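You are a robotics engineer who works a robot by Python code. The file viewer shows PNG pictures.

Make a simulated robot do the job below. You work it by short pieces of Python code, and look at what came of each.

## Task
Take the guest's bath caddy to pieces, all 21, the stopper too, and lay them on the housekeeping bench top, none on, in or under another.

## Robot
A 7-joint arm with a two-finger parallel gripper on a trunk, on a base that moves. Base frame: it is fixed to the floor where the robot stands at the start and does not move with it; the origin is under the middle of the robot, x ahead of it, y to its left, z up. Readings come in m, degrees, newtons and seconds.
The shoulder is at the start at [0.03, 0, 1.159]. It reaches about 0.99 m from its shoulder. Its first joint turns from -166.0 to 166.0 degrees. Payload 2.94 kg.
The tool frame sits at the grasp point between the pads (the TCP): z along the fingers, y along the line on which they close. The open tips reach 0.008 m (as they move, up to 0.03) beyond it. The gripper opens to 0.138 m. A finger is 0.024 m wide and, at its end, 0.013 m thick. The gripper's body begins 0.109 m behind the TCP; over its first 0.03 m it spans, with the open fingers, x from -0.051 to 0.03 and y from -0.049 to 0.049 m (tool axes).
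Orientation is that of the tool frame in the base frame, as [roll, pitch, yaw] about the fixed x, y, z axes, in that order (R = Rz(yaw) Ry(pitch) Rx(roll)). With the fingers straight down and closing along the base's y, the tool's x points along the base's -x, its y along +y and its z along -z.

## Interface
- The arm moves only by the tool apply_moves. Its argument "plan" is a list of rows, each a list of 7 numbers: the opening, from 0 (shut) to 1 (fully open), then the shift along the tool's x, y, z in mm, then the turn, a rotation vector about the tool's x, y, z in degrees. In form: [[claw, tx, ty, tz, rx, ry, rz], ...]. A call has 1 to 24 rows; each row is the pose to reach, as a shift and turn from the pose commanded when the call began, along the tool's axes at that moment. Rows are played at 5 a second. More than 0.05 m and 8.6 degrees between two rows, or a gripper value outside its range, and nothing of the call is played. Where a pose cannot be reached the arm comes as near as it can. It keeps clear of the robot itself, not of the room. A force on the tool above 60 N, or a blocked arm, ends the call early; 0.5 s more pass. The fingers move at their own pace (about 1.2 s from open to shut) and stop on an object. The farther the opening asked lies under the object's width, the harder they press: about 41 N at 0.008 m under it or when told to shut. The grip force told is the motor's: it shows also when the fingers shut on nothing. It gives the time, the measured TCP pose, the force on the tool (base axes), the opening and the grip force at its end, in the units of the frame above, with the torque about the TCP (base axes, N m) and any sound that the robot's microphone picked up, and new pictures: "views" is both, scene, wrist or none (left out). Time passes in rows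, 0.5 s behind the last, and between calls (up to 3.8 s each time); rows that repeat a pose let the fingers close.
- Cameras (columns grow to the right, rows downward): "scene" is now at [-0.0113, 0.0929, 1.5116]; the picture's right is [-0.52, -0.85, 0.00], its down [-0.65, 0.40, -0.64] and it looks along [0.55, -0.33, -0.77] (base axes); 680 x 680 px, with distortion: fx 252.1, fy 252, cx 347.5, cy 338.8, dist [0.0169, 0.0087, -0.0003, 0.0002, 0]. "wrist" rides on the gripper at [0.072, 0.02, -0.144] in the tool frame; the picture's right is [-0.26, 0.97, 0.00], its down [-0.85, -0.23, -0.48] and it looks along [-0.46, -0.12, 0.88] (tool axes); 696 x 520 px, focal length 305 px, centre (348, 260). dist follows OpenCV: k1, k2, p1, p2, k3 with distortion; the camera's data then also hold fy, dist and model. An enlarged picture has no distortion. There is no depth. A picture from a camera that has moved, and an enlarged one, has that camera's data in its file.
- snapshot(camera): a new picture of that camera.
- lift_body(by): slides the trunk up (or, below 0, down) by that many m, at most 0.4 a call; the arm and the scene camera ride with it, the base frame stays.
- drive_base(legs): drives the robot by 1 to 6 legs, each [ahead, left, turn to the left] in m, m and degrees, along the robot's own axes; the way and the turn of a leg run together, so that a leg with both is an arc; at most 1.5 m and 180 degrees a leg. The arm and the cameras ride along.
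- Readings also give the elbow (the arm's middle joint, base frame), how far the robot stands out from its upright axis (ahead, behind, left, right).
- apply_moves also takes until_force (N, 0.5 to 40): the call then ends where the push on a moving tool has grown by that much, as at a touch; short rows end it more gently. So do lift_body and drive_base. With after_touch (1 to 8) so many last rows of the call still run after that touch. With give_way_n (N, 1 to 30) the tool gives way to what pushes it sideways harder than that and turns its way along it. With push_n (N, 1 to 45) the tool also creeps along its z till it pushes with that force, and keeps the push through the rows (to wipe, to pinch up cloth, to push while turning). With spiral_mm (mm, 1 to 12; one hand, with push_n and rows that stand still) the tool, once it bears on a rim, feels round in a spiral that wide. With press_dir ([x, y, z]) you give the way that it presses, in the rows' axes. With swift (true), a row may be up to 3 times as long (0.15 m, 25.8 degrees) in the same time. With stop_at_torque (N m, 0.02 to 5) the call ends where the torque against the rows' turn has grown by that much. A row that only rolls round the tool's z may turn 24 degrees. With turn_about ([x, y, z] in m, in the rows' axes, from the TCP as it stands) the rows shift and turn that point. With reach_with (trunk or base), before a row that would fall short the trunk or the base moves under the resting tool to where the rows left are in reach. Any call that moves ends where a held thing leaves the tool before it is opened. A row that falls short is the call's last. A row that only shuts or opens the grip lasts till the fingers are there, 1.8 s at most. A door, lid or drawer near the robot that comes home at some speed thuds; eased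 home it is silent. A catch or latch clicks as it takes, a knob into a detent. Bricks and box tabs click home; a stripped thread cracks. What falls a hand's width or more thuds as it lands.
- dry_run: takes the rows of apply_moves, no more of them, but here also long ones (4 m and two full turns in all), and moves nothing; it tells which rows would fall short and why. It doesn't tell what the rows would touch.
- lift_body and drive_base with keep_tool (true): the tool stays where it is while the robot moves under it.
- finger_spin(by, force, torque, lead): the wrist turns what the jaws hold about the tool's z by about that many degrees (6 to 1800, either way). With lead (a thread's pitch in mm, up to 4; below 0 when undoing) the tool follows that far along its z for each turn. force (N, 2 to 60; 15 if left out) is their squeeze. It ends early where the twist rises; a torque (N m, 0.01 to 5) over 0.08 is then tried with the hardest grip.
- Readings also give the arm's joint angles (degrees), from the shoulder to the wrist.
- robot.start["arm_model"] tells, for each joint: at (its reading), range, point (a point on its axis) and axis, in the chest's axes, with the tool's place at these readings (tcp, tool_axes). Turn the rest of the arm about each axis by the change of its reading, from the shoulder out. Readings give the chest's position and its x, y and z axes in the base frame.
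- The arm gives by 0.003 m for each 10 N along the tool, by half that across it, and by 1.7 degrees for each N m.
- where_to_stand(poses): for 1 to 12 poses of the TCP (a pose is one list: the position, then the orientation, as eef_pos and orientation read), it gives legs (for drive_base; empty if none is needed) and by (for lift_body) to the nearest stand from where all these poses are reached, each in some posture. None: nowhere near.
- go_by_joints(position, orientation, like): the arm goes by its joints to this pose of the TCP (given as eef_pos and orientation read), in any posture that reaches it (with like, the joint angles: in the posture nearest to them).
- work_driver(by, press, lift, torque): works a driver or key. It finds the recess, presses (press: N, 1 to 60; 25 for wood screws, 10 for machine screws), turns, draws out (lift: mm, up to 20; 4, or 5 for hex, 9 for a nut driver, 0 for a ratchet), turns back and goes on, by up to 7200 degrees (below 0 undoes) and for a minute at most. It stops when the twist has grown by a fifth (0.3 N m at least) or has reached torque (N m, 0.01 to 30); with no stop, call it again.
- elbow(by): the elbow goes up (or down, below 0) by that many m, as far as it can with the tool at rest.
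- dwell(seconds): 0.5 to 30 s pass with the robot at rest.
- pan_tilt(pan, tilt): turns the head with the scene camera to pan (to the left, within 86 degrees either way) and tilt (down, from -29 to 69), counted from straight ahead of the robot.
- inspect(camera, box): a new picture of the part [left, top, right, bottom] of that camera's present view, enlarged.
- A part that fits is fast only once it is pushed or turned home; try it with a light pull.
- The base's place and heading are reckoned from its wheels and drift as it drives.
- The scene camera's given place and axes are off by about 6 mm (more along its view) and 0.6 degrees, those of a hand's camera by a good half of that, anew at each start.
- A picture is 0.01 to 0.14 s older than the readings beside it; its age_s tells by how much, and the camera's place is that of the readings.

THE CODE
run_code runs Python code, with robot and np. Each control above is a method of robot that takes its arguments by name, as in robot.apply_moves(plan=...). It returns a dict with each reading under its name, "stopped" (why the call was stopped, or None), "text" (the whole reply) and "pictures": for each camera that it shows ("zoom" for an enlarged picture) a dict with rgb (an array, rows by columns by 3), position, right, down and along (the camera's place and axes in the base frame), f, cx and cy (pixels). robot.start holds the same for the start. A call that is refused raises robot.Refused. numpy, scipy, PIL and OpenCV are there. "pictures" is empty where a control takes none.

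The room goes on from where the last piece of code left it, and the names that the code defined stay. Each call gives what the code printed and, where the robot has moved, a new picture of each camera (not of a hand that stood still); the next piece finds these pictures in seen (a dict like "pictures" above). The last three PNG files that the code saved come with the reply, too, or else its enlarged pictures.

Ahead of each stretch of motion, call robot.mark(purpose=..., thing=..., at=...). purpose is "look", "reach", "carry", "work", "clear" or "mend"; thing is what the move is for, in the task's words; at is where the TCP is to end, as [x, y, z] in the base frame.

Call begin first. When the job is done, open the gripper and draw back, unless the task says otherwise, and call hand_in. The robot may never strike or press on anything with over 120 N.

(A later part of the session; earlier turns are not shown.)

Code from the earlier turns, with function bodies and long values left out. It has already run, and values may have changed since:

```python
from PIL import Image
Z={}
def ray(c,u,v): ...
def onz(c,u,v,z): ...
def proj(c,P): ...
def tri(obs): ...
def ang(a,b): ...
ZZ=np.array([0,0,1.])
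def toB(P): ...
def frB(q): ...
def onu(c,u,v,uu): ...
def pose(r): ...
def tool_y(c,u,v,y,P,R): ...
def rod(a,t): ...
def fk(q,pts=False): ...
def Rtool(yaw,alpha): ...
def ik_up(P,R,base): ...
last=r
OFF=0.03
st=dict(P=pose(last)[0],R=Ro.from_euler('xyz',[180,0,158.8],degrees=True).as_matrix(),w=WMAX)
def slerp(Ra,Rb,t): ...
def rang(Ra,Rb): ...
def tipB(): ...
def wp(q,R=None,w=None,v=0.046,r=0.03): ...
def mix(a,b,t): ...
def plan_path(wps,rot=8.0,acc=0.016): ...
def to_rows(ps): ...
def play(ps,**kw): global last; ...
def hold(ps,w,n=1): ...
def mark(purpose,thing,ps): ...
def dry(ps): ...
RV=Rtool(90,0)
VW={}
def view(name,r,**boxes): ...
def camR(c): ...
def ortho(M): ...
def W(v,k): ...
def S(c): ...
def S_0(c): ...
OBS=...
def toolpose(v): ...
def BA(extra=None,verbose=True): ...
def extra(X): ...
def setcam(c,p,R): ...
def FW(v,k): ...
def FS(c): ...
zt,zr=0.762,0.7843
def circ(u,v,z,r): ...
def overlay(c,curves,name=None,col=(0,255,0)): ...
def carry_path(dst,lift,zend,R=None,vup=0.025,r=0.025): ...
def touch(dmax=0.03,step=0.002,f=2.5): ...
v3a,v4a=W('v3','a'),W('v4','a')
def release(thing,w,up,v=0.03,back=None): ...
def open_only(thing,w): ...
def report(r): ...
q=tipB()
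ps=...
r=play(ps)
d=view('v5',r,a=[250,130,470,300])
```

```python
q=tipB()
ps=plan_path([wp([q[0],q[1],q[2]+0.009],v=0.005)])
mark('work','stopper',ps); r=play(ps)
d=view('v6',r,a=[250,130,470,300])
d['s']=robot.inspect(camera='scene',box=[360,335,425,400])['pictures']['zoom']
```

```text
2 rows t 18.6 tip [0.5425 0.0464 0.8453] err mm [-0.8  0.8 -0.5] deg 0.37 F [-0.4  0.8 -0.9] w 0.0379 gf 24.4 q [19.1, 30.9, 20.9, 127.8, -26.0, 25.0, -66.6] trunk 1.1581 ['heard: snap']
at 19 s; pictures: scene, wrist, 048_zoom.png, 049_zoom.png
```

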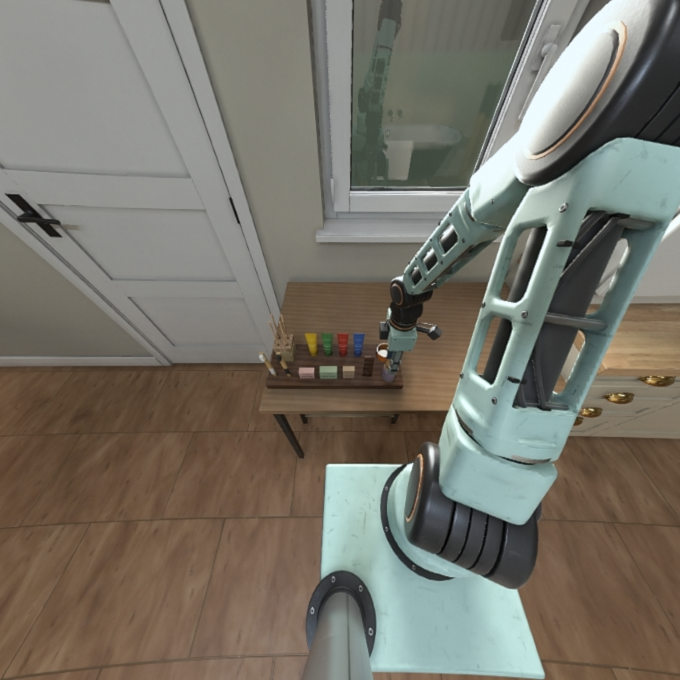

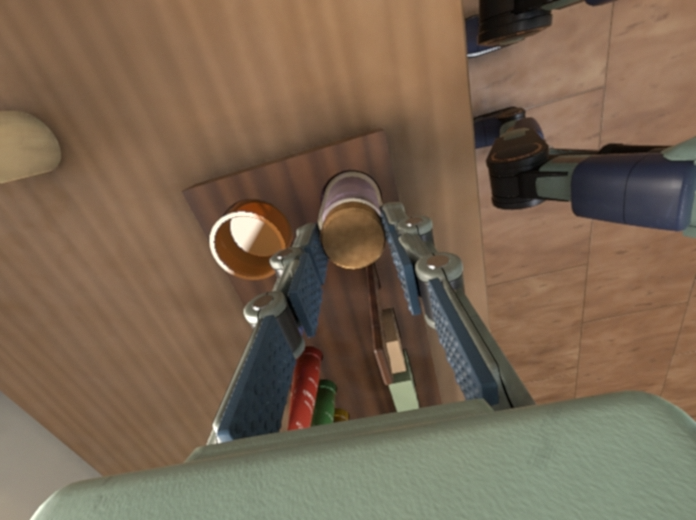

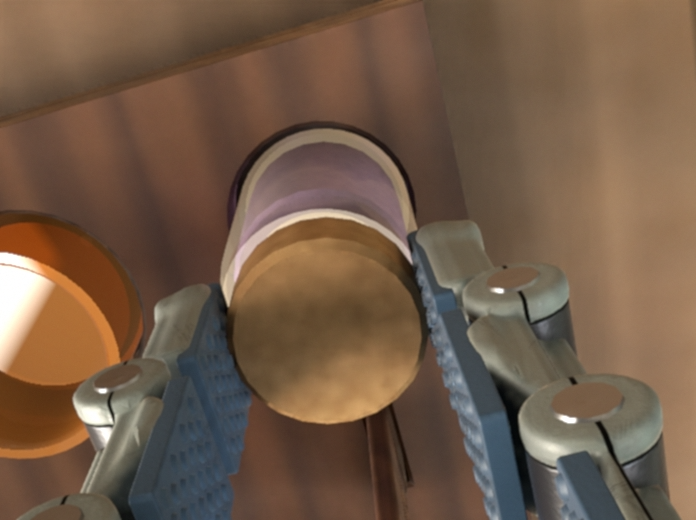

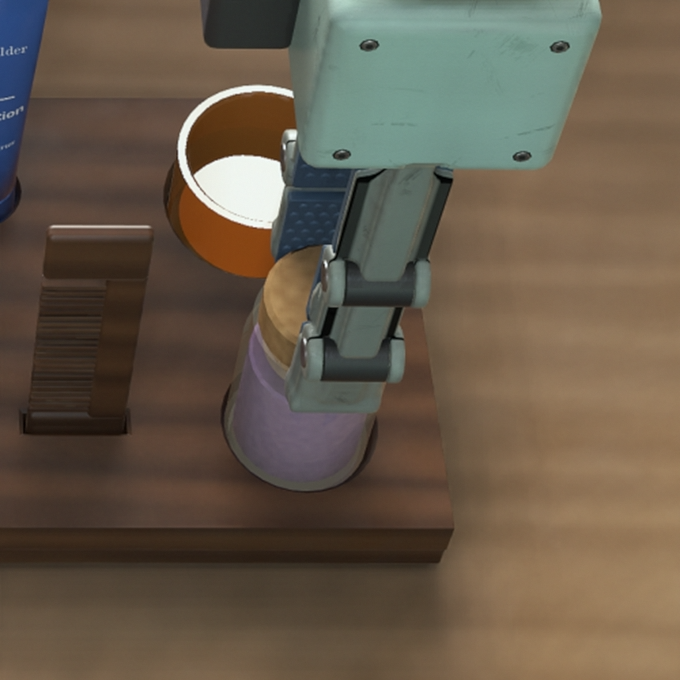

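```python
q=tipB();print(q)
def at(q,R=None,w=None):
    R=st['R'] if R is None else R
    return (frB(q)-OFF*R[:,2],R,st['w'] if w is None else w)
ps=[at(q+[0,0,-0.003]),at(q+[0,0,-0.0055])]+[at(q+[du,0,-0.0055]) for du in (0.0012,0.0022,0.003,0.0038,0.0046)]
mark('work','stopper',ps); r=play(ps,until_force=3.5)
d=view('v7',r,a=[250,130,470,300])
d['s']=robot.inspect(camera='scene',box=[360,335,425,400])['pictures']['zoom']
print(r['wrist_torque'])
```

```text
[0.5432 0.0457 0.8458]
7 rows t 20.3 tip [0.5481 0.046  0.8417] err mm [0.3 0.5 1.4] deg 0.33 F [0.2 0.4 0.1] w 0.0379 gf 23.8 q [18.7, 32.1, 20.4, 126.7, -26.4, 25.1, -66.5] trunk 1.1582 ['heard: pop']
[0.02, 0.04, 0.0]
at 20 s; pictures: scene, wrist, 053_zoom.png, 054_zoom.png
```

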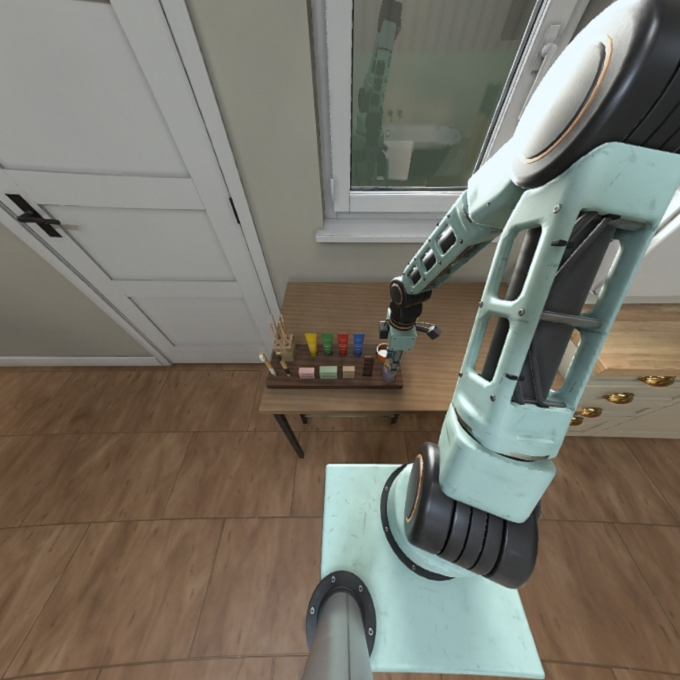

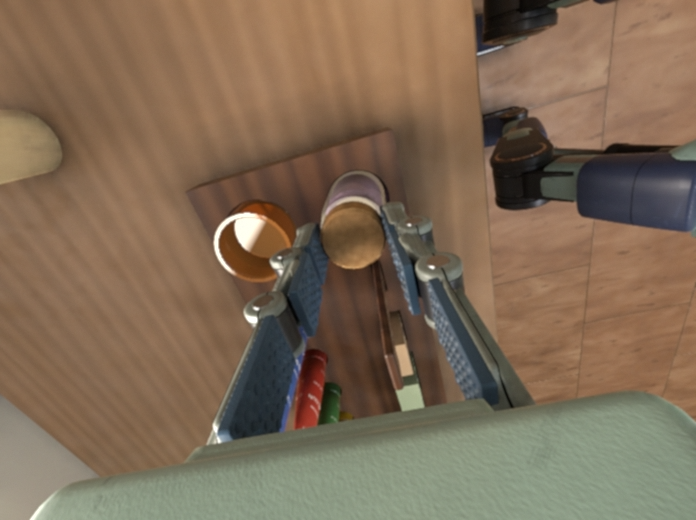

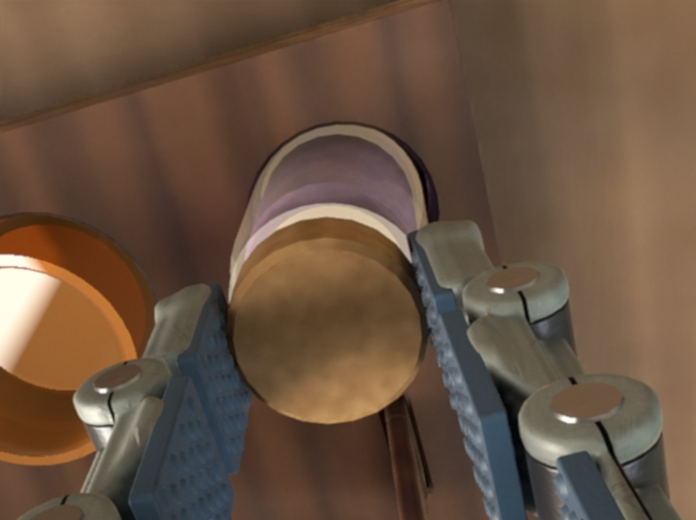

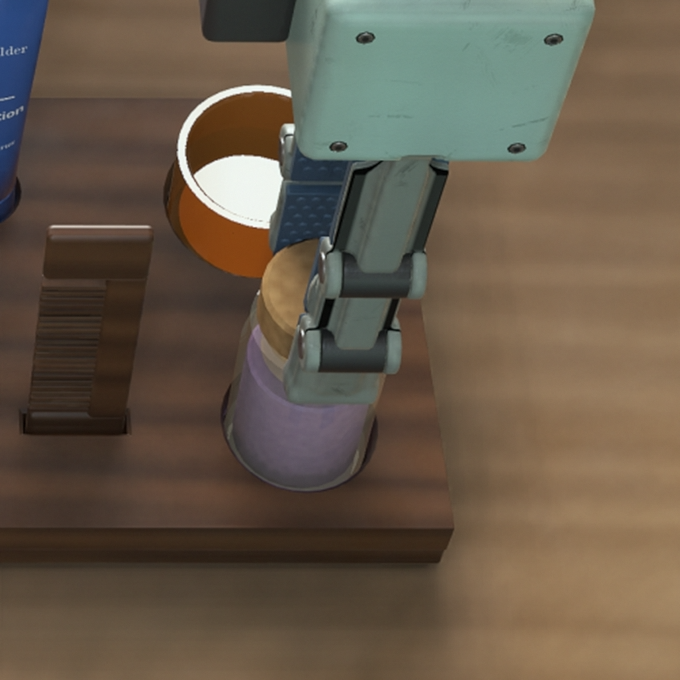

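```python
q=tipB()
ps=[at(q+[-0.0015,0,0.002]),at(q+[-0.0025,0,0.005]),at(q+[-0.0028,0,0.008])]
mark('work','stopper',ps); r=play(ps)
d=view('v8',r,a=[250,130,470,300])
d['s']=robot.inspect(camera='scene',box=[360,335,425,400])['pictures']['zoom']
```

```text
3 rows t 21.2 tip [0.5451 0.0461 0.8488] err mm [0.  0.6 0.5] deg 0.37 F [ 0.6 -0.2 -0.1] w 0.0379 gf 23.8 q [19.4, 30.7, 21.3, 127.5, -25.7, 25.7, -67.0] trunk 1.1581 []
at 21 s; pictures: scene, wrist, 058_zoom.png, 059_zoom.png
```

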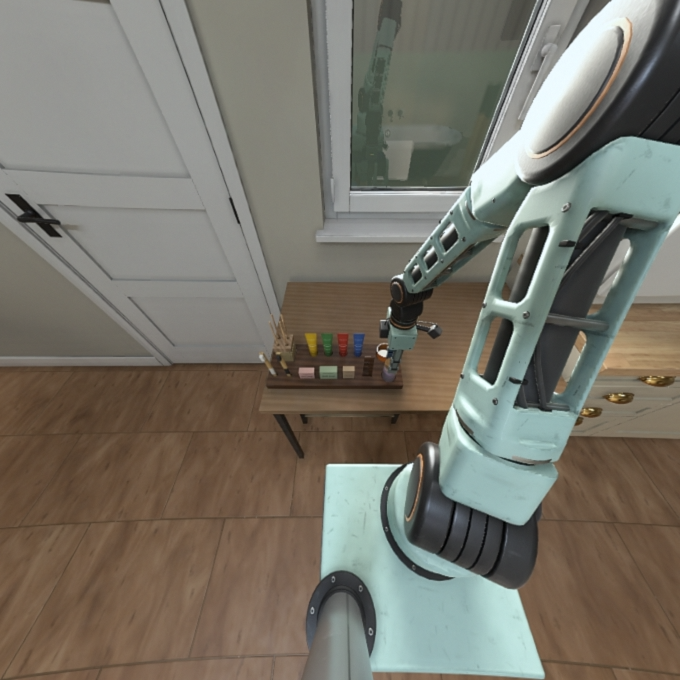

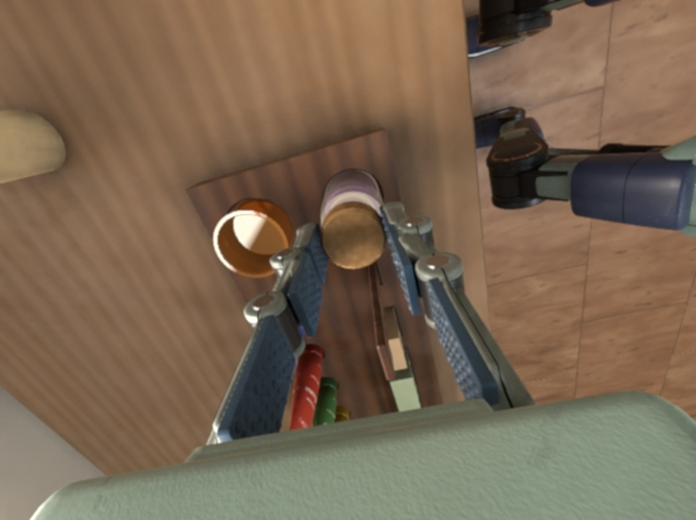

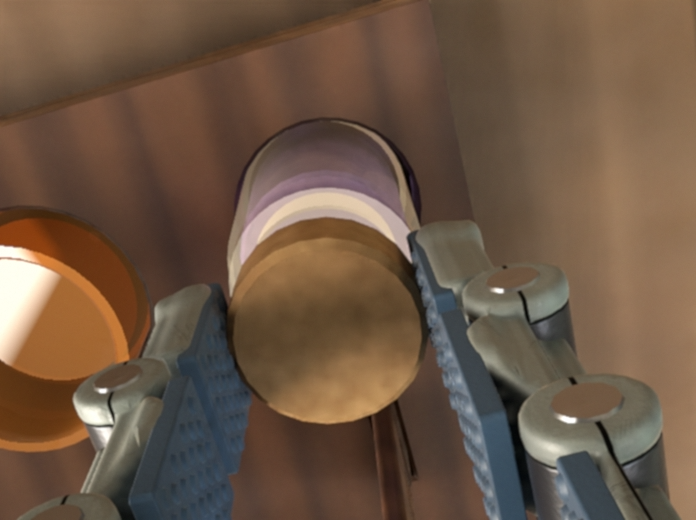

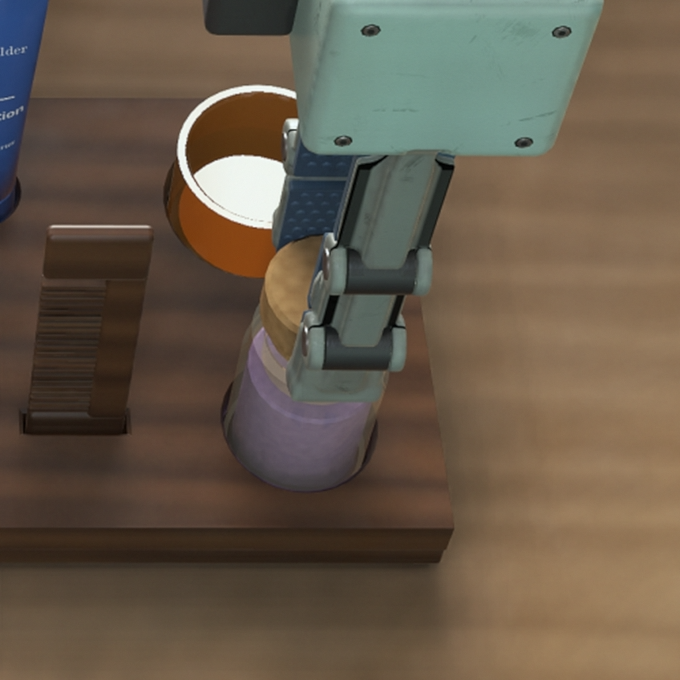

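```python
ps=carry_path([0.505,-0.07],0.015,0.788,vup=0.018,r=0.02)
dry(ps)
mark('carry','stopper',ps); r=play(ps)
robot.mark(purpose='carry',thing='stopper',at=[float(x) for x in st['P']-ZZ*0.012])
r=touch(0.026)
d=view('v9',r,a=[200,150,500,375])
d['s']=robot.inspect(camera='scene',box=[365,330,465,430])['pictures']['zoom']
```

```text
8 rows; dry: every row is in reach
8 rows t 23.2 tip [ 0.5059 -0.0691  0.7871] err mm [ 0.8  1.  -0.9] deg 0.24 F [ 0.2 -0.1 -0.9] w 0.0379 gf 24.4 q [30.8, 38.2, 12.2, 129.7, -31.7, 14.6, -79.8] trunk 1.1582 []
13 rows t 25.9 tip [ 0.505  -0.0693  0.7687] err mm [-0.1  0.8  6.7] deg 0.33 F [ 0.  -0.1  0.2] w 0.0379 gf 24.0 q [28.4, 41.0, 9.5, 129.3, -32.9, 11.7, -78.4] trunk 1.1581 ['stopped in row 11: the force on the tool changed by as much as was asked; the commanded pose now lies on the r']
at 26 s; pictures: scene, wrist, 065_zoom.png, 066_zoom.png
```

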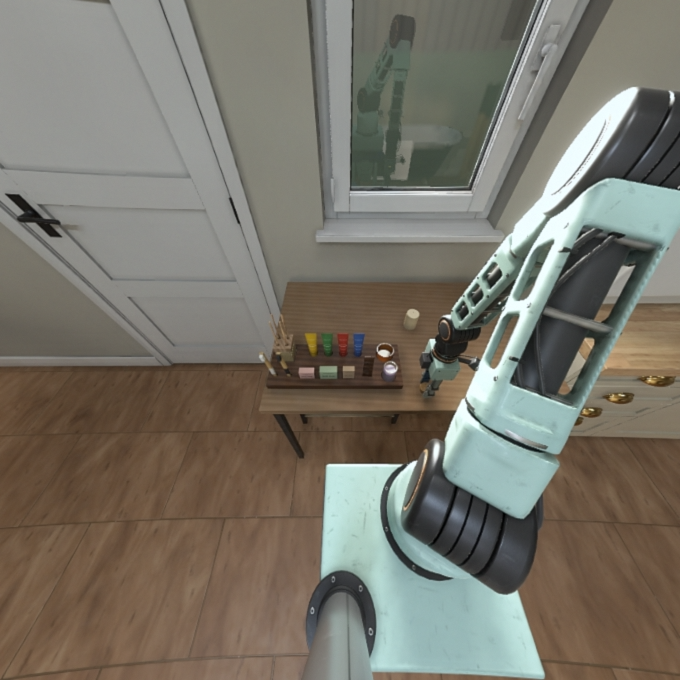

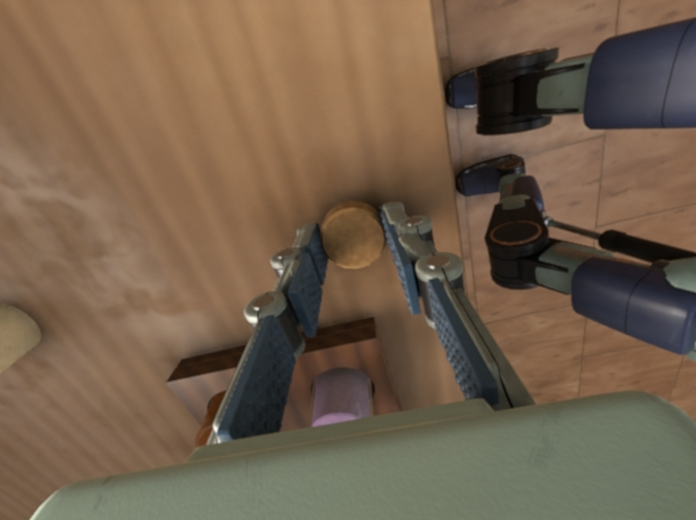

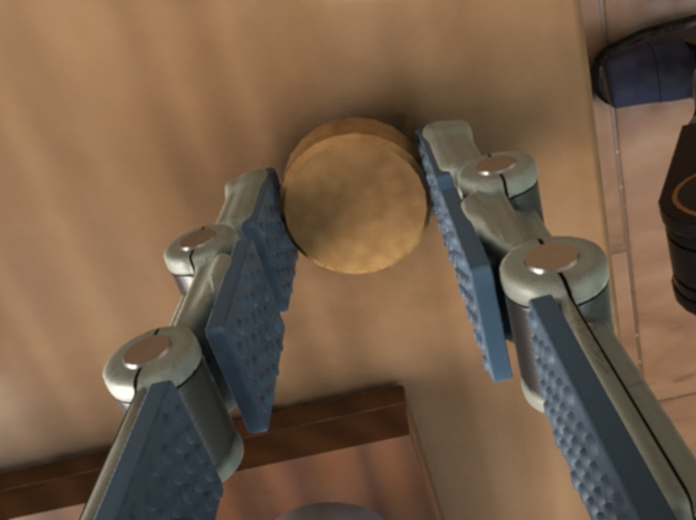

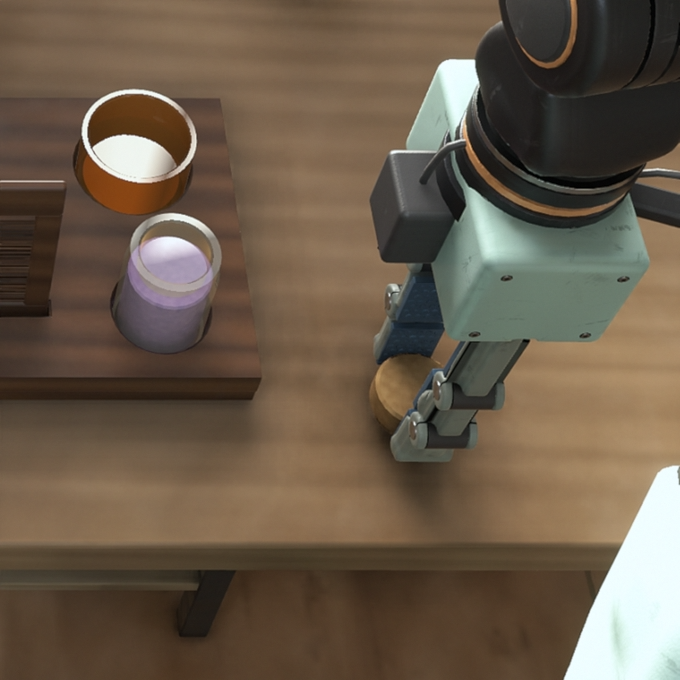

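```python
c=FS(VW['v9']['s'])
jar=toB(onz(c,175,254,0.8335));cup=toB(onz(c,139,136,0.807));print(jar,cup,toB(onz(c,129,254,0.8335)),toB(onz(c,221,254,0.8335)))
assert abs(jar[0]-.545)<.003 and abs(jar[1]-.046)<.003
open_only('stopper',0.056)
q=tipB()
ps=hold(plan_path([wp([q[0],q[1],0.80],v=0.03,r=0.015),wp([q[0]+0.01,q[1]+0.03,0.868],r=0.03),wp([jar[0],jar[1],0.868],RV,0.061,r=0.022),wp([jar[0],jar[1],0.806],v=0.025)]),0.038)
mark('reach','bath salt jar',ps); r=play(ps)
d=view('v10',r,a=[200,130,500,355])
```

```text
[0.5441 0.0459 0.8335] [0.6279 0.0518 0.807 ] [0.5439 0.0667 0.8335] [0.5444 0.0251 0.8335]
1 rows t 26.4 tip [ 0.5049 -0.0692  0.7687] err mm [-0.   0.1  0. ] deg 0.33 F [-0.5 -0.2  0.3] w 0.0555 gf 0.0 q [28.4, 41.0, 9.5, 129.3, -32.9, 11.7, -78.4] trunk 1.1581 ['mean force: [0.22, -0.32, -0.34]']
9 rows t 29.4 tip [0.5433 0.0466 0.8069] err mm [-0.8  0.7  0.9] deg 0.14 F [ 0.2 -0.3  0.1] w 0.0441 gf 24.0 q [15.8, 36.8, 16.7, 126.6, -29.4, 20.4, -64.0] trunk 1.1581 []
at 29 s; pictures: scene, wrist, 071_zoom.png
```

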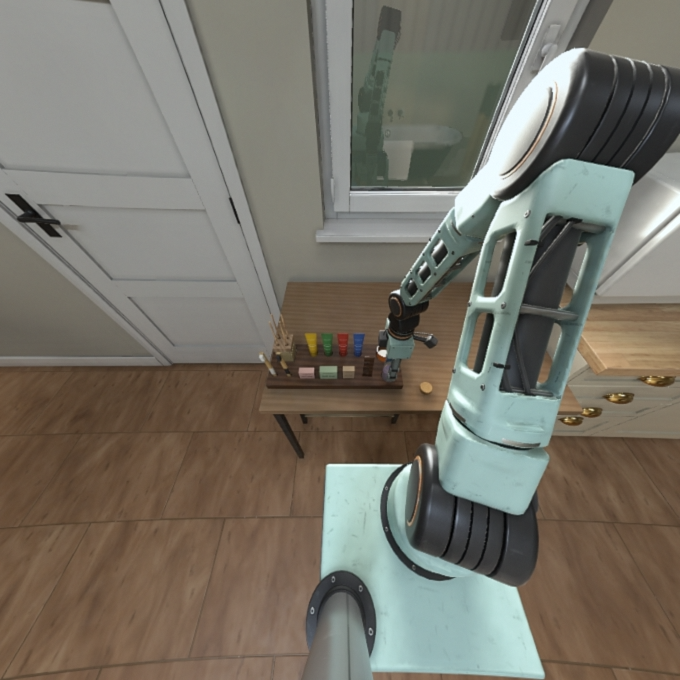

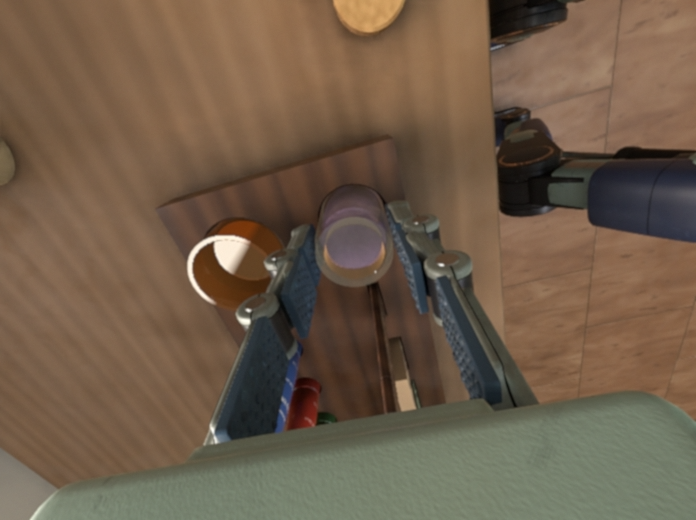

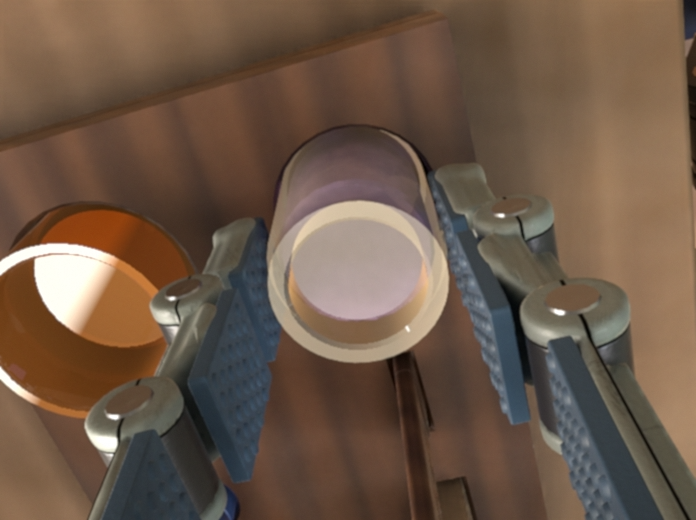

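```python
def set_down(thing,dst,lift,dz,R=None,vup=0.02,dmax=0.022,exp=0.006,rr=0.02):
    z0=tipB()[2];w0=last['width']
    ps=carry_path(dst,lift,z0-dz,R,vup=vup,r=rr)
    t=robot.dry_run(plan=to_rows(ps))['text'];assert 'every row is in reach' in t,t
    robot.mark(purpose='carry',thing=thing,at=[float(x) for x in ps[-1][0]-ZZ*exp])
    r=play(ps);assert not r['stopped'] and abs(r['width']-w0)<0.003
    r=touch(dmax);assert r['stopped']
    print('set down',round((z0-tipB()[2])*1000,1),'mm below the pick');return r
set_down('bath salt jar',[0.592,-0.065],0.018,0.003)
open_only('bath salt jar',0.062)
q=tipB()
ps=hold(plan_path([wp([q[0],q[1],0.852],v=0.03,r=0.02),wp([0.6262,0.0522,0.845],RV,0.074,r=0.025),wp([0.6262,0.0522,0.7895],v=0.025)]),0.051)
mark('reach','candle glass',ps); r=play(ps)
d=view('v11',r,a=[200,130,600,430])
```

```text
7 rows t 31.3 tip [ 0.5915 -0.0642  0.8034] err mm [-0.4  0.8  0.4] deg 0.14 F [ 0.  -0.1 -0.9] w 0.0441 gf 24.2 q [31.5, 42.6, 19.3, 114.3, -28.7, 27.9, -80.7] trunk 1.1582 []
11 rows t 33.1 tip [ 0.5914 -0.0635  0.7951] err mm [-0.6  1.5 14.1] deg 0.14 F [ 0.2 -0.5 -0.4] w 0.0441 gf 23.3 q [30.8, 43.9, 18.5, 113.9, -29.2, 26.9, -80.2] trunk 1.1581 ['stopped in row 7: the force on the tool changed by as much as was asked; the commanded pose now lies on the ro']
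set down 10.9 mm below the pick
1 rows t 33.9 tip [ 0.5914 -0.0636  0.7951] err mm [ 0.  -0.1  0. ] deg 0.14 F [-0.  -0.5 -0.8] w 0.062 gf 0.0 q [30.8, 43.9, 18.5, 113.9, -29.3, 26.9, -80.2] trunk 1.1581 ['mean force: [0.53, 0.31, 0.08]']
9 rows t 36.9 tip [0.6259 0.0504 0.7892] err mm [-0.2 -1.7 -0.3] deg 0.25 F [-2.6  0.4  0.6] w 0.0559 gf 20.0 q [15.2, 46.3, 18.5, 109.7, -28.5, 28.9, -66.2] trunk 1.1581 []
at 37 s; pictures: scene, wrist, 079_zoom.png
```

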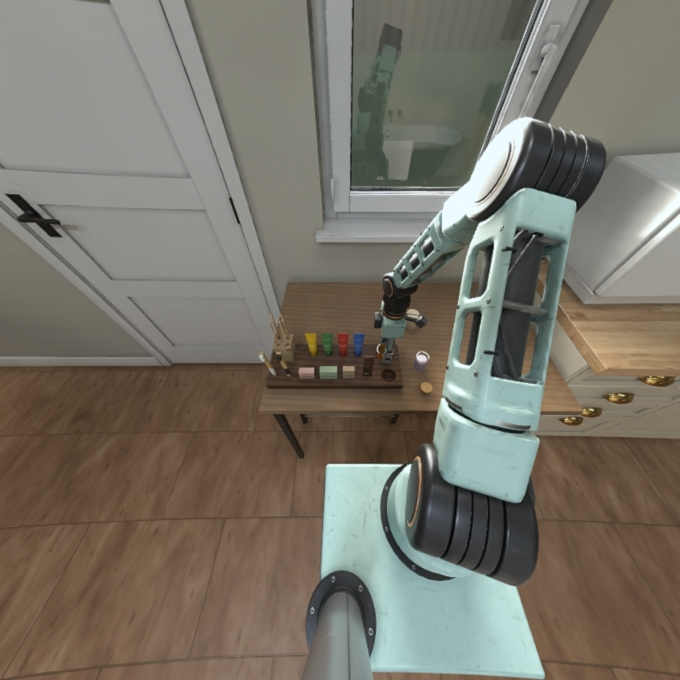

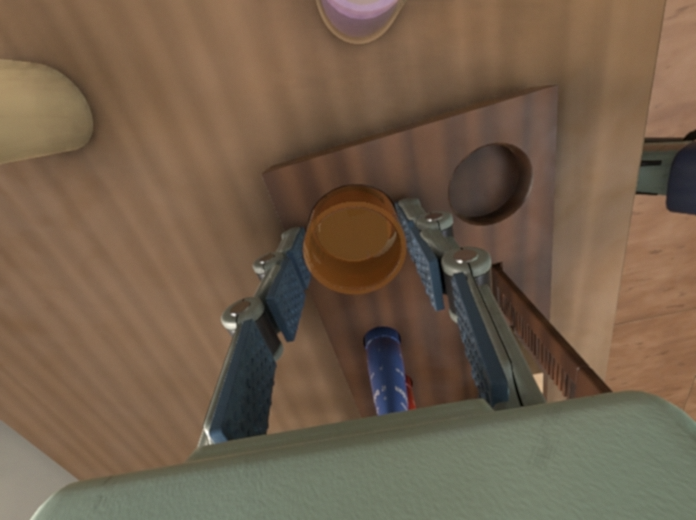

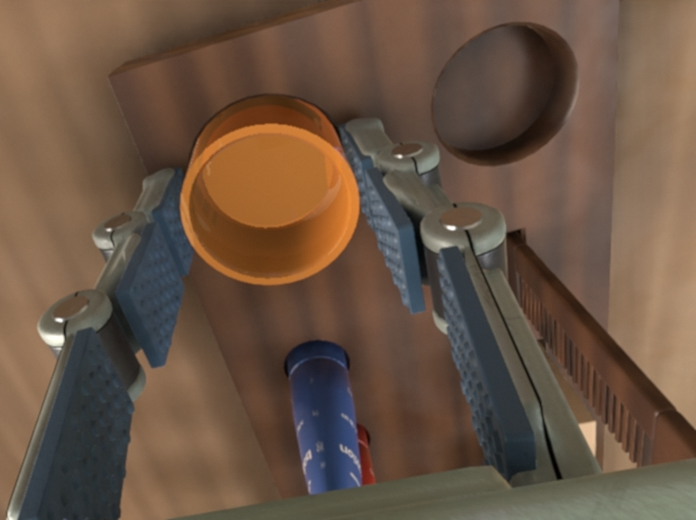

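```python
st['P']=st['P']+frB([0.0008,-0.0018,0])
def play(ps,**kw):
    global last
    while ps:
        k=len(ps) if len(ps)<=24 else (len(ps)+1)//2 if len(ps)<=48 else 24
        ch,ps=ps[:k],ps[k:];Ps=st['P'].copy()
        r=robot.apply_moves(plan=to_rows(ch),**kw);last=r
        st.update(P=ch[-1][0],R=ch[-1][1],w=ch[-1][2])
        print(len(ch),'rows',end=' ');report(r)
        P,R=pose(r)
        if r['stopped']:
            L=[Ps]+[c[0] for c in ch];best=None
            for a_,b_ in zip(L[:-1],L[1:]):
                t=np.clip((P-a_)@(b_-a_)/max((b_-a_)@(b_-a_),1e-12),0,1);x=a_+t*(b_-a_)
                if best is None or np.linalg.norm(x-P)<np.linalg.norm(best-P): best=x
            st['P']=best if np.linalg.norm(best-P)<0.003 else P
            if rang(R,st['R'])>0.8: st['R']=R
            break
        elif np.linalg.norm(r['ft_force'])<2.5 and np.linalg.norm(P-st['P'])<0.004 and np.linalg.norm(Ps-st['P'])>0.005:
            st['P']=st['P']+0.25*(P-st['P'])
    return r
st['P']=st['P']
q=tipB()
ps=plan_path([wp([q[0]-0.001,q[1]+0.001,q[2]+0.008],v=0.015,r=0.003),wp([q[0]-0.001,q[1]+0.001,q[2]+0.04],v=0.02,r=0.02),wp([0.685,-0.005,q[2]+0.04],r=0.03),wp([0.686,-0.063,q[2]+0.04],r=0.02),wp([0.686,-0.063,q[2]-0.004],v=0.03)])
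robot.mark(purpose='carry',thing='candle glass',at=[float(x) for x in ps[-1][0]-ZZ*0.007])
r=play(ps);assert not r['stopped']
r=touch(0.02)
d=view('v12',r,a=[400,170,696,392])
d['s']=robot.inspect(camera='scene',box=[335,325,395,385])['pictures']['zoom']
Image.fromarray(VW['v3']['full']['rgb'][230:410,440:620]).resize((900,900),Image.BICUBIC).save('o1.png')
Image.fromarray(d['s']['rgb']).save('o2.png');Image.fromarray(d['a']['rgb']).save('o3.png')
```

```text
7 rows t 38.8 tip [ 0.6863 -0.0622  0.7839] err mm [ 0.3  0.9 -1.6] deg 0.14 F [ 0.1  0.6 -0.2] w 0.0559 gf 20.1 q [27.2, 53.7, 20.4, 93.7, -27.6, 37.7, -81.8] trunk 1.1582 []
10 rows t 40.7 tip [ 0.6865 -0.0615  0.776 ] err mm [ 0.5  1.3 10.9] deg 0.17 F [0.4 0.5 0.4] w 0.0559 gf 20.0 q [26.9, 54.8, 20.0, 93.4, -27.9, 37.0, -81.6] trunk 1.1581 ['stopped in row 7: the force on the tool changed by as much as was asked; the commanded pose now lies on the ro']
at 41 s; pictures: scene, wrist, o1.png, o2.png, o3.png
```

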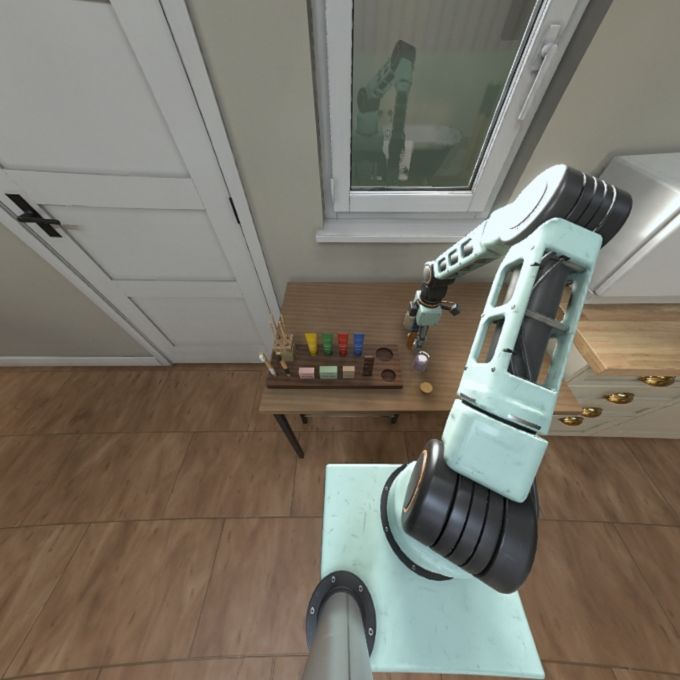

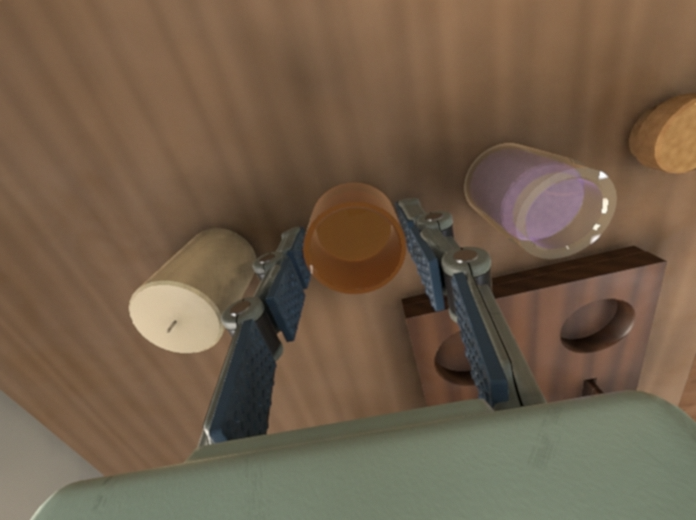

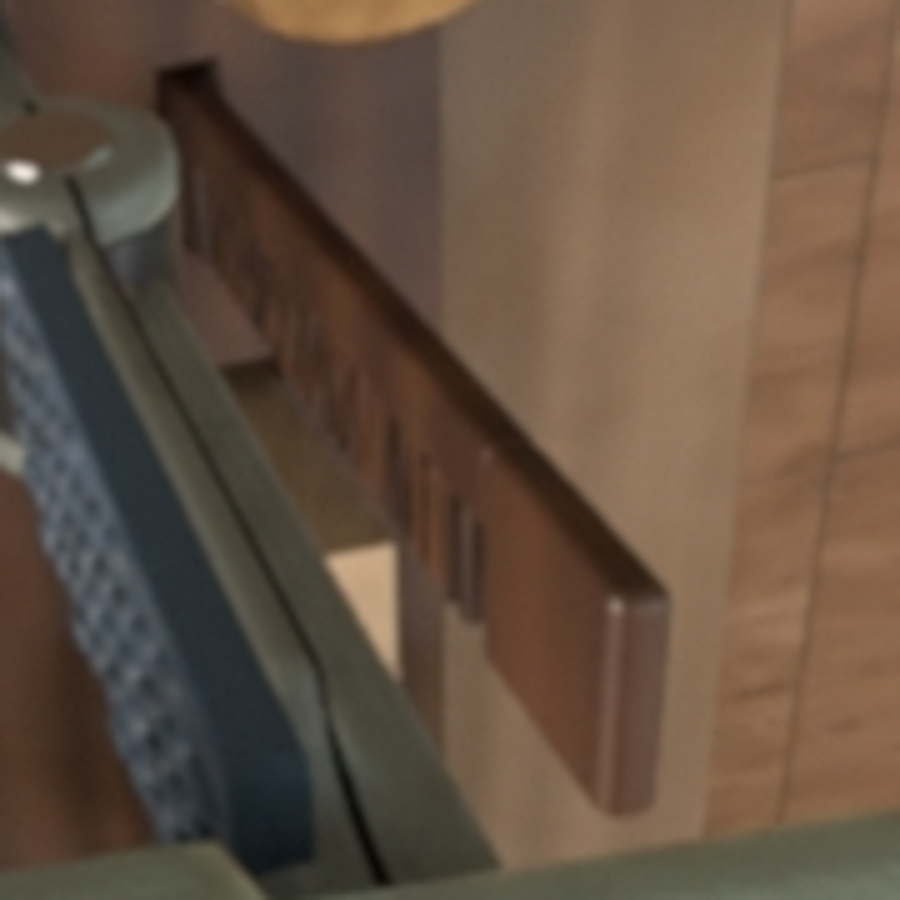

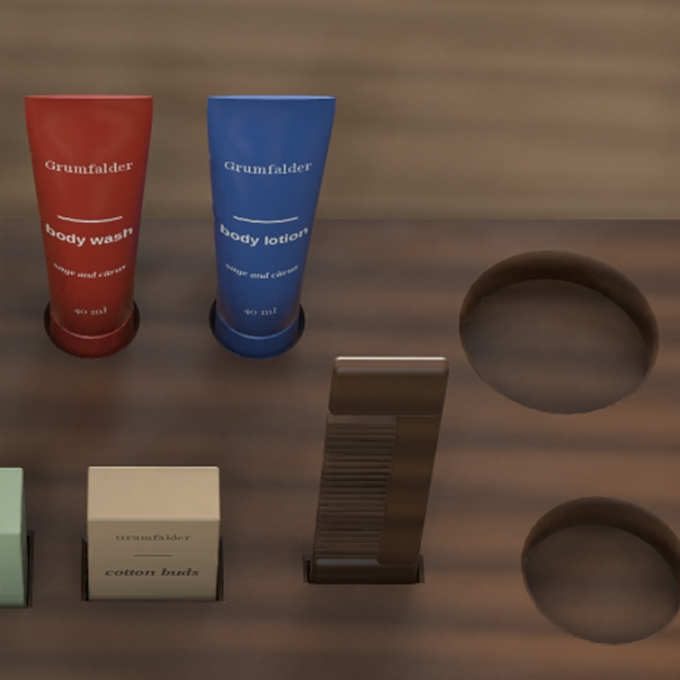

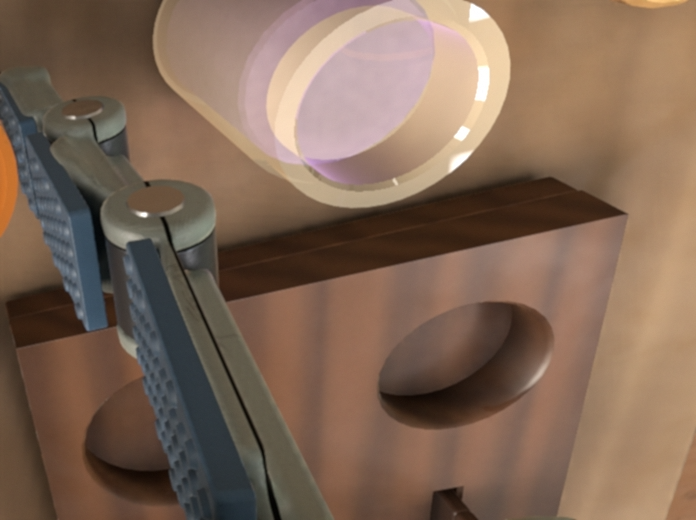

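```python
d=VW['v12']
d['c']=robot.inspect(camera='wrist',box=[580,225,690,307])['pictures']['zoom']
d['e']=robot.inspect(camera='wrist',box=[380,280,490,362])['pictures']['zoom']
sc=robot.inspect(camera='scene',box=[380,360,420,400])['pictures']['zoom']
sl=robot.inspect(camera='scene',box=[250,360,290,400])['pictures']['zoom']
def crop(c,x,y,h,size=450,g=0.6):
    im=Image.fromarray(c['rgb']).crop((x-h,y-h,x+h,y+h)).resize((size,size),Image.BICUBIC)
    return (255*(np.asarray(im)/255.)**g).astype(np.uint8)
M=np.vstack([np.hstack([crop(Z['s2r'],600,540,45),crop(VW['v3']['s'],428,645,35),crop(VW['v5']['s'],435,535,55)]),
             np.hstack([crop(VW['v1']['a'],205,135,50),crop(Z['w'],210,55,50),crop(VW['v4']['a'],350,140,50)])])
Image.fromarray(M).save('o1.png')
Image.fromarray((255*(np.hstack([d['c']['rgb'],d['e']['rgb']])/255.)**0.6).astype(np.uint8)).save('o2.png')
Image.fromarray((255*(np.hstack([sl['rgb'],sc['rgb']])/255.)**0.6).astype(np.uint8)).save('o3.png')
```

```text
at 41 s; pictures: o1.png, o2.png, o3.png
```

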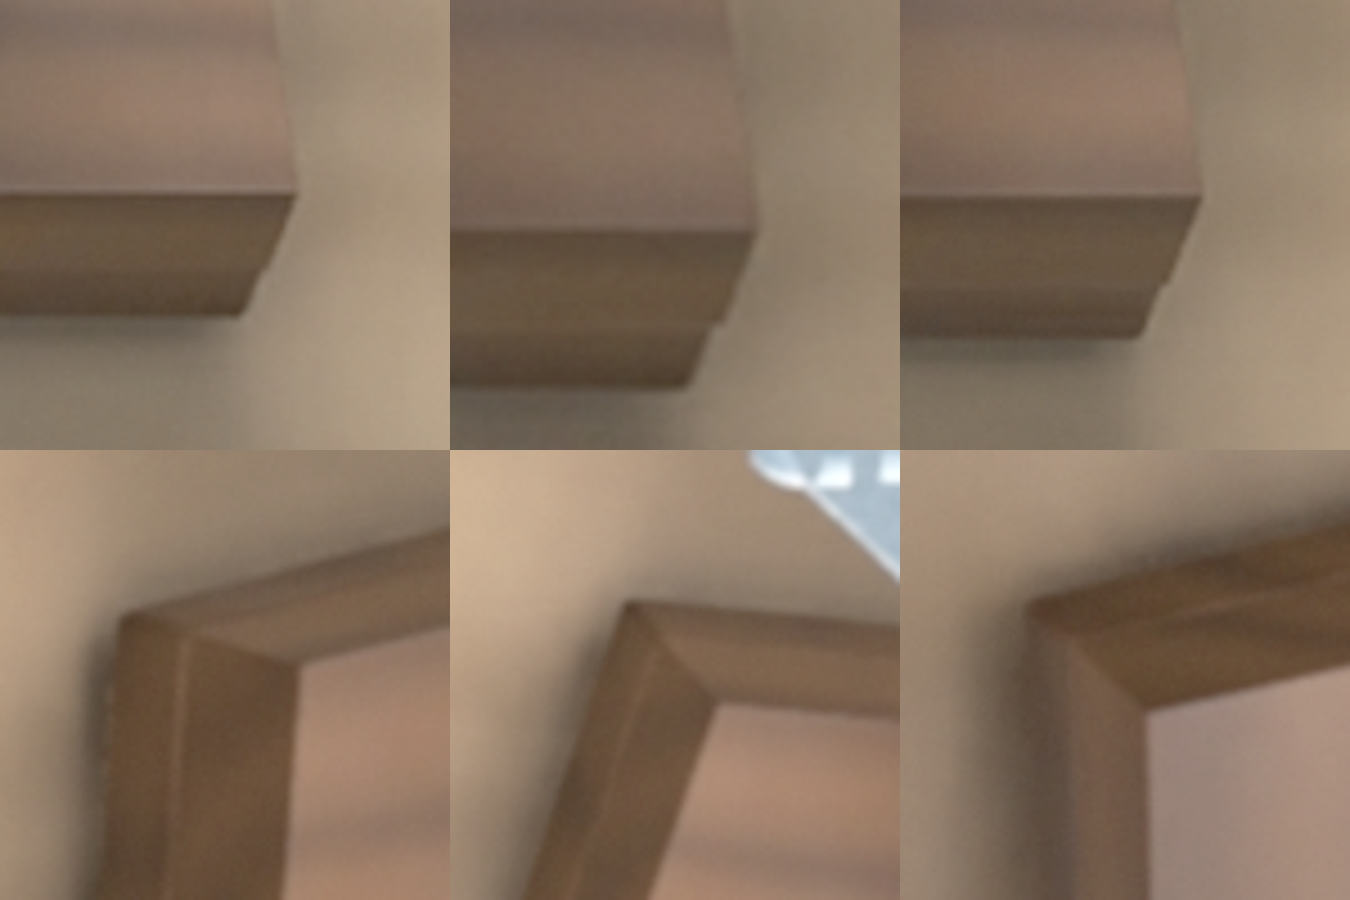

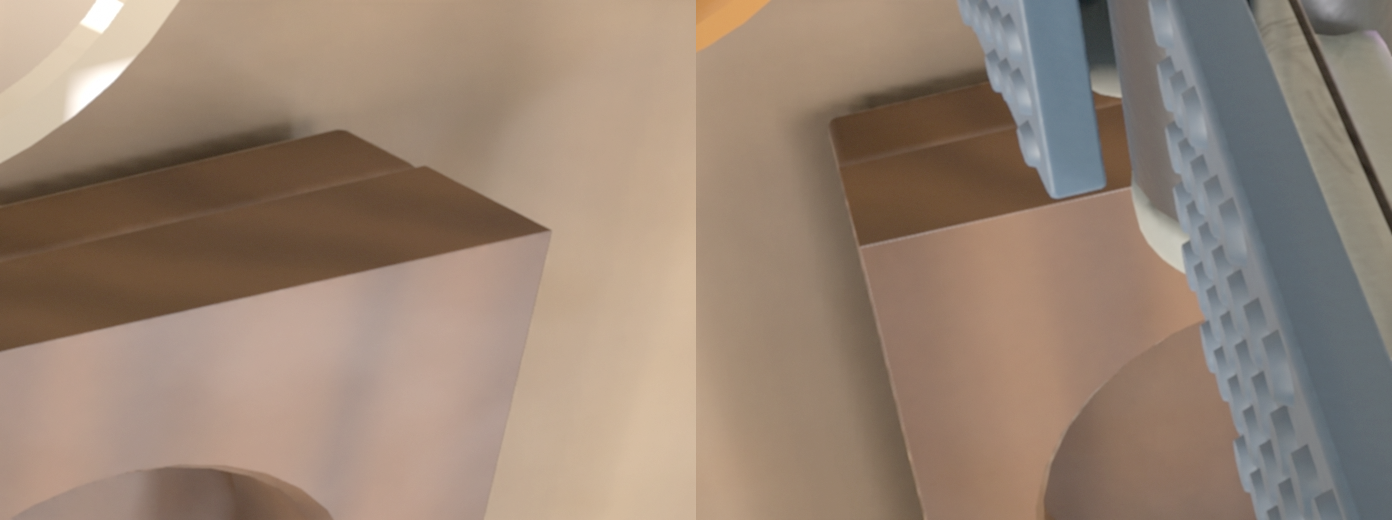

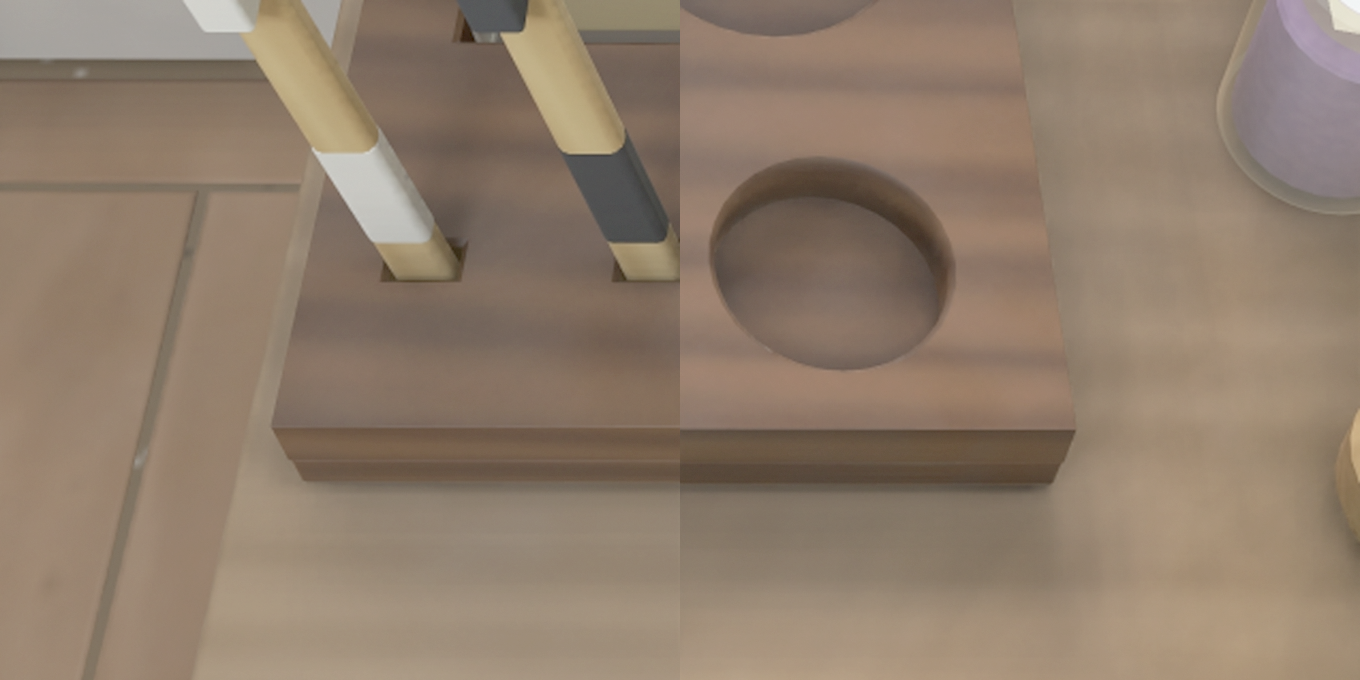

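```python
v12a=W('v12','a')
OBS['trf']+=[(v12a,628,214)];OBS['trb']+=[(v12a,17,347)];OBS['csf']+=[(v12a,463,486)];OBS['csb']+=[(v12a,432,491)]
XP=BA(extra,verbose=False);print({k:toB(XP[k]) for k in ['trf','trb','brf','csf','csb']})
c=FS(VW['v12']['s']);w=FW('v3','full')
for o in [[(c,448,359),(w,567,349)],[(c,333,359),(w,564.8,392.2)]]:
    P,e=tri(o);print(toB(P),e)
zc=P[2]
print(toB(onz(w,440+603/5,230+600/5,zc)),toB(onz(w,440+669/5,230+600/5,zc)))
for q in [(304,584),(426,584),(424,555)]: print(toB(onz(c,*q,zr)))
print('band',toB(onu(c,441,416,0.540)))
bb=(0.1464,-0.0067,-21.2,1.158)
for n,(q,yaw,al) in dict(pick=((.536,.114,.878),0,-50),up=((.536,.114,.93),0,-50),lay=((.80,.28,.775),90,40),lay2=((.80,.30,.775),60,40),lay3=((.85,.30,.775),45,40)).items():
    R=Rtool(yaw,al);print(n,ik_up(frB(q)-.03*R[:,2],R,bb))
```

```text
wt [-0.0018 -0.0037  0.0023] +- [0.0008 0.0005 0.0015]
wr [ 0.0083 -0.0034  0.0015] +- [0.0024 0.0021 0.002 ]
st [0.0048 0.003  0.0083] +- [0.0031 0.0032 0.0029]
sr [-0.0066  0.0038 -0.0052] +- [0.0038 0.0037 0.0028]
odo [-0.0007 -0.0011  0.0036] +- [0.0012 0.0016 0.0023]
X sd [0.0006 0.0006 0.0017]
{'trf': array([0.5075, 0.0026, 0.7847]), 'trb': array([0.6674, 0.0036, 0.7849]), 'brf': array([0.5075, 0.0026, 0.7623]), 'csf': array([0.5381, 0.0978, 0.7849]), 'csb': array([0.5474, 0.0977, 0.7849])}
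[0.544  0.1    0.8912] [0.4, 0.4]
[0.5434 0.1292 0.891 ] [0.8, 0.8]
[0.5463 0.0996 0.891 ] [0.5408 0.1011 0.891 ]
[0.5385 0.1318 0.7843]
[0.5389 0.0971 0.7843]
[0.5483 0.0972 0.7843]
band [0.54   0.1005 0.8711]
pick (array([-5.9022, 61.7205,  0.    , 73.918 ,  4.8342, 94.1786,  4.4104]), np.float64(0.6084914559860289))
up (array([-5.9022, 56.0586,  0.    , 75.483 ,  4.8721, 98.2609,  4.7588]), np.float64(0.6033527370063322))
lay (array([  -3.0445,   74.1889,    0.    ,   59.4601,   50.5662,   56.1773, -119.6044]), np.float64(0.6504832050478544))
lay2 (array([  -8.535 ,   62.8166,    0.    ,   87.0955,   86.0429,   30.0803, -128.9097]), np.float64(0.5617752657381572))
lay3 (array([ -11.5193,   64.3212,    0.    ,   83.1836,   96.9324,   20.6993, -123.9285]), np.float64(0.5764474855271653))
at 41 s; pictures: none, as the robot has not moved
```

```python
zt,zr=0.7623,0.7847
open_only('candle glass',0.072)
q=tipB();Rc_=Rtool(0,-50);zc_=toB(Rc_[:,2]);G=np.array([0.5450,0.1146,0.8735])
ps=plan_path([wp([q[0],q[1],0.875],v=0.035,r=0.03),wp(G-zc_*0.085,Rc_,0.048,r=0.03),wp(G,v=0.025)])
print(np.array([toB(P+OFF*R[:,2]) for P,R,w in ps]))
assert 'every row' in dry(ps)
mark('reach','comb',ps); r=play(ps)
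d=view('v13',r,a=[250,160,470,325],b=[200,220,600,520])
d['s']=robot.inspect(camera='scene',box=[340,320,400,380])['pictures']['zoom']
```

```text
1 rows t 41.2 tip [ 0.6865 -0.0615  0.776 ] err mm [0.5 1.3 0. ] deg 0.17 F [-0.3  0.1  0.2] w 0.0727 gf 0.1 q [26.9, 54.8, 20.0, 93.4, -27.9, 37.0, -81.6] trunk 1.1581 ['mean force: [0.17, -0.37, 0.09]']
[[ 0.6861 -0.0628  0.7921]
 [ 0.6861 -0.0628  0.8226]
 [ 0.6855 -0.0615  0.8571]
 [ 0.68   -0.0486  0.8771]
 [ 0.6741 -0.0347  0.8834]
 [ 0.6681 -0.0209  0.8875]
 [ 0.6622 -0.0071  0.8917]
 [ 0.6563  0.0067  0.8958]
 [ 0.6504  0.0205  0.8999]
 [ 0.6445  0.0343  0.9041]
 [ 0.6386  0.0481  0.9082]
 [ 0.6327  0.0619  0.9124]
 [ 0.6268  0.0757  0.9165]
 [ 0.6208  0.0895  0.9206]
 [ 0.6122  0.1033  0.9224]
 [ 0.5949  0.1137  0.9148]
 [ 0.5756  0.1146  0.8992]
 [ 0.557   0.1146  0.8835]
 [ 0.545   0.1146  0.8735]]
19 rows; dry: every row is in reach
19 rows t 45.4 tip [0.5445 0.1131 0.8729] err mm [-0.5 -1.4 -0.5] deg 0.39 F [-0.5  0.4  0.5] w 0.0492 gf 0.0 q [-3.1, 63.6, 4.6, 71.2, 1.4, 94.8, 6.6] trunk 1.1581 []
at 45 s; pictures: scene, wrist, 095_zoom.png, 096_zoom.png, 097_zoom.png
```

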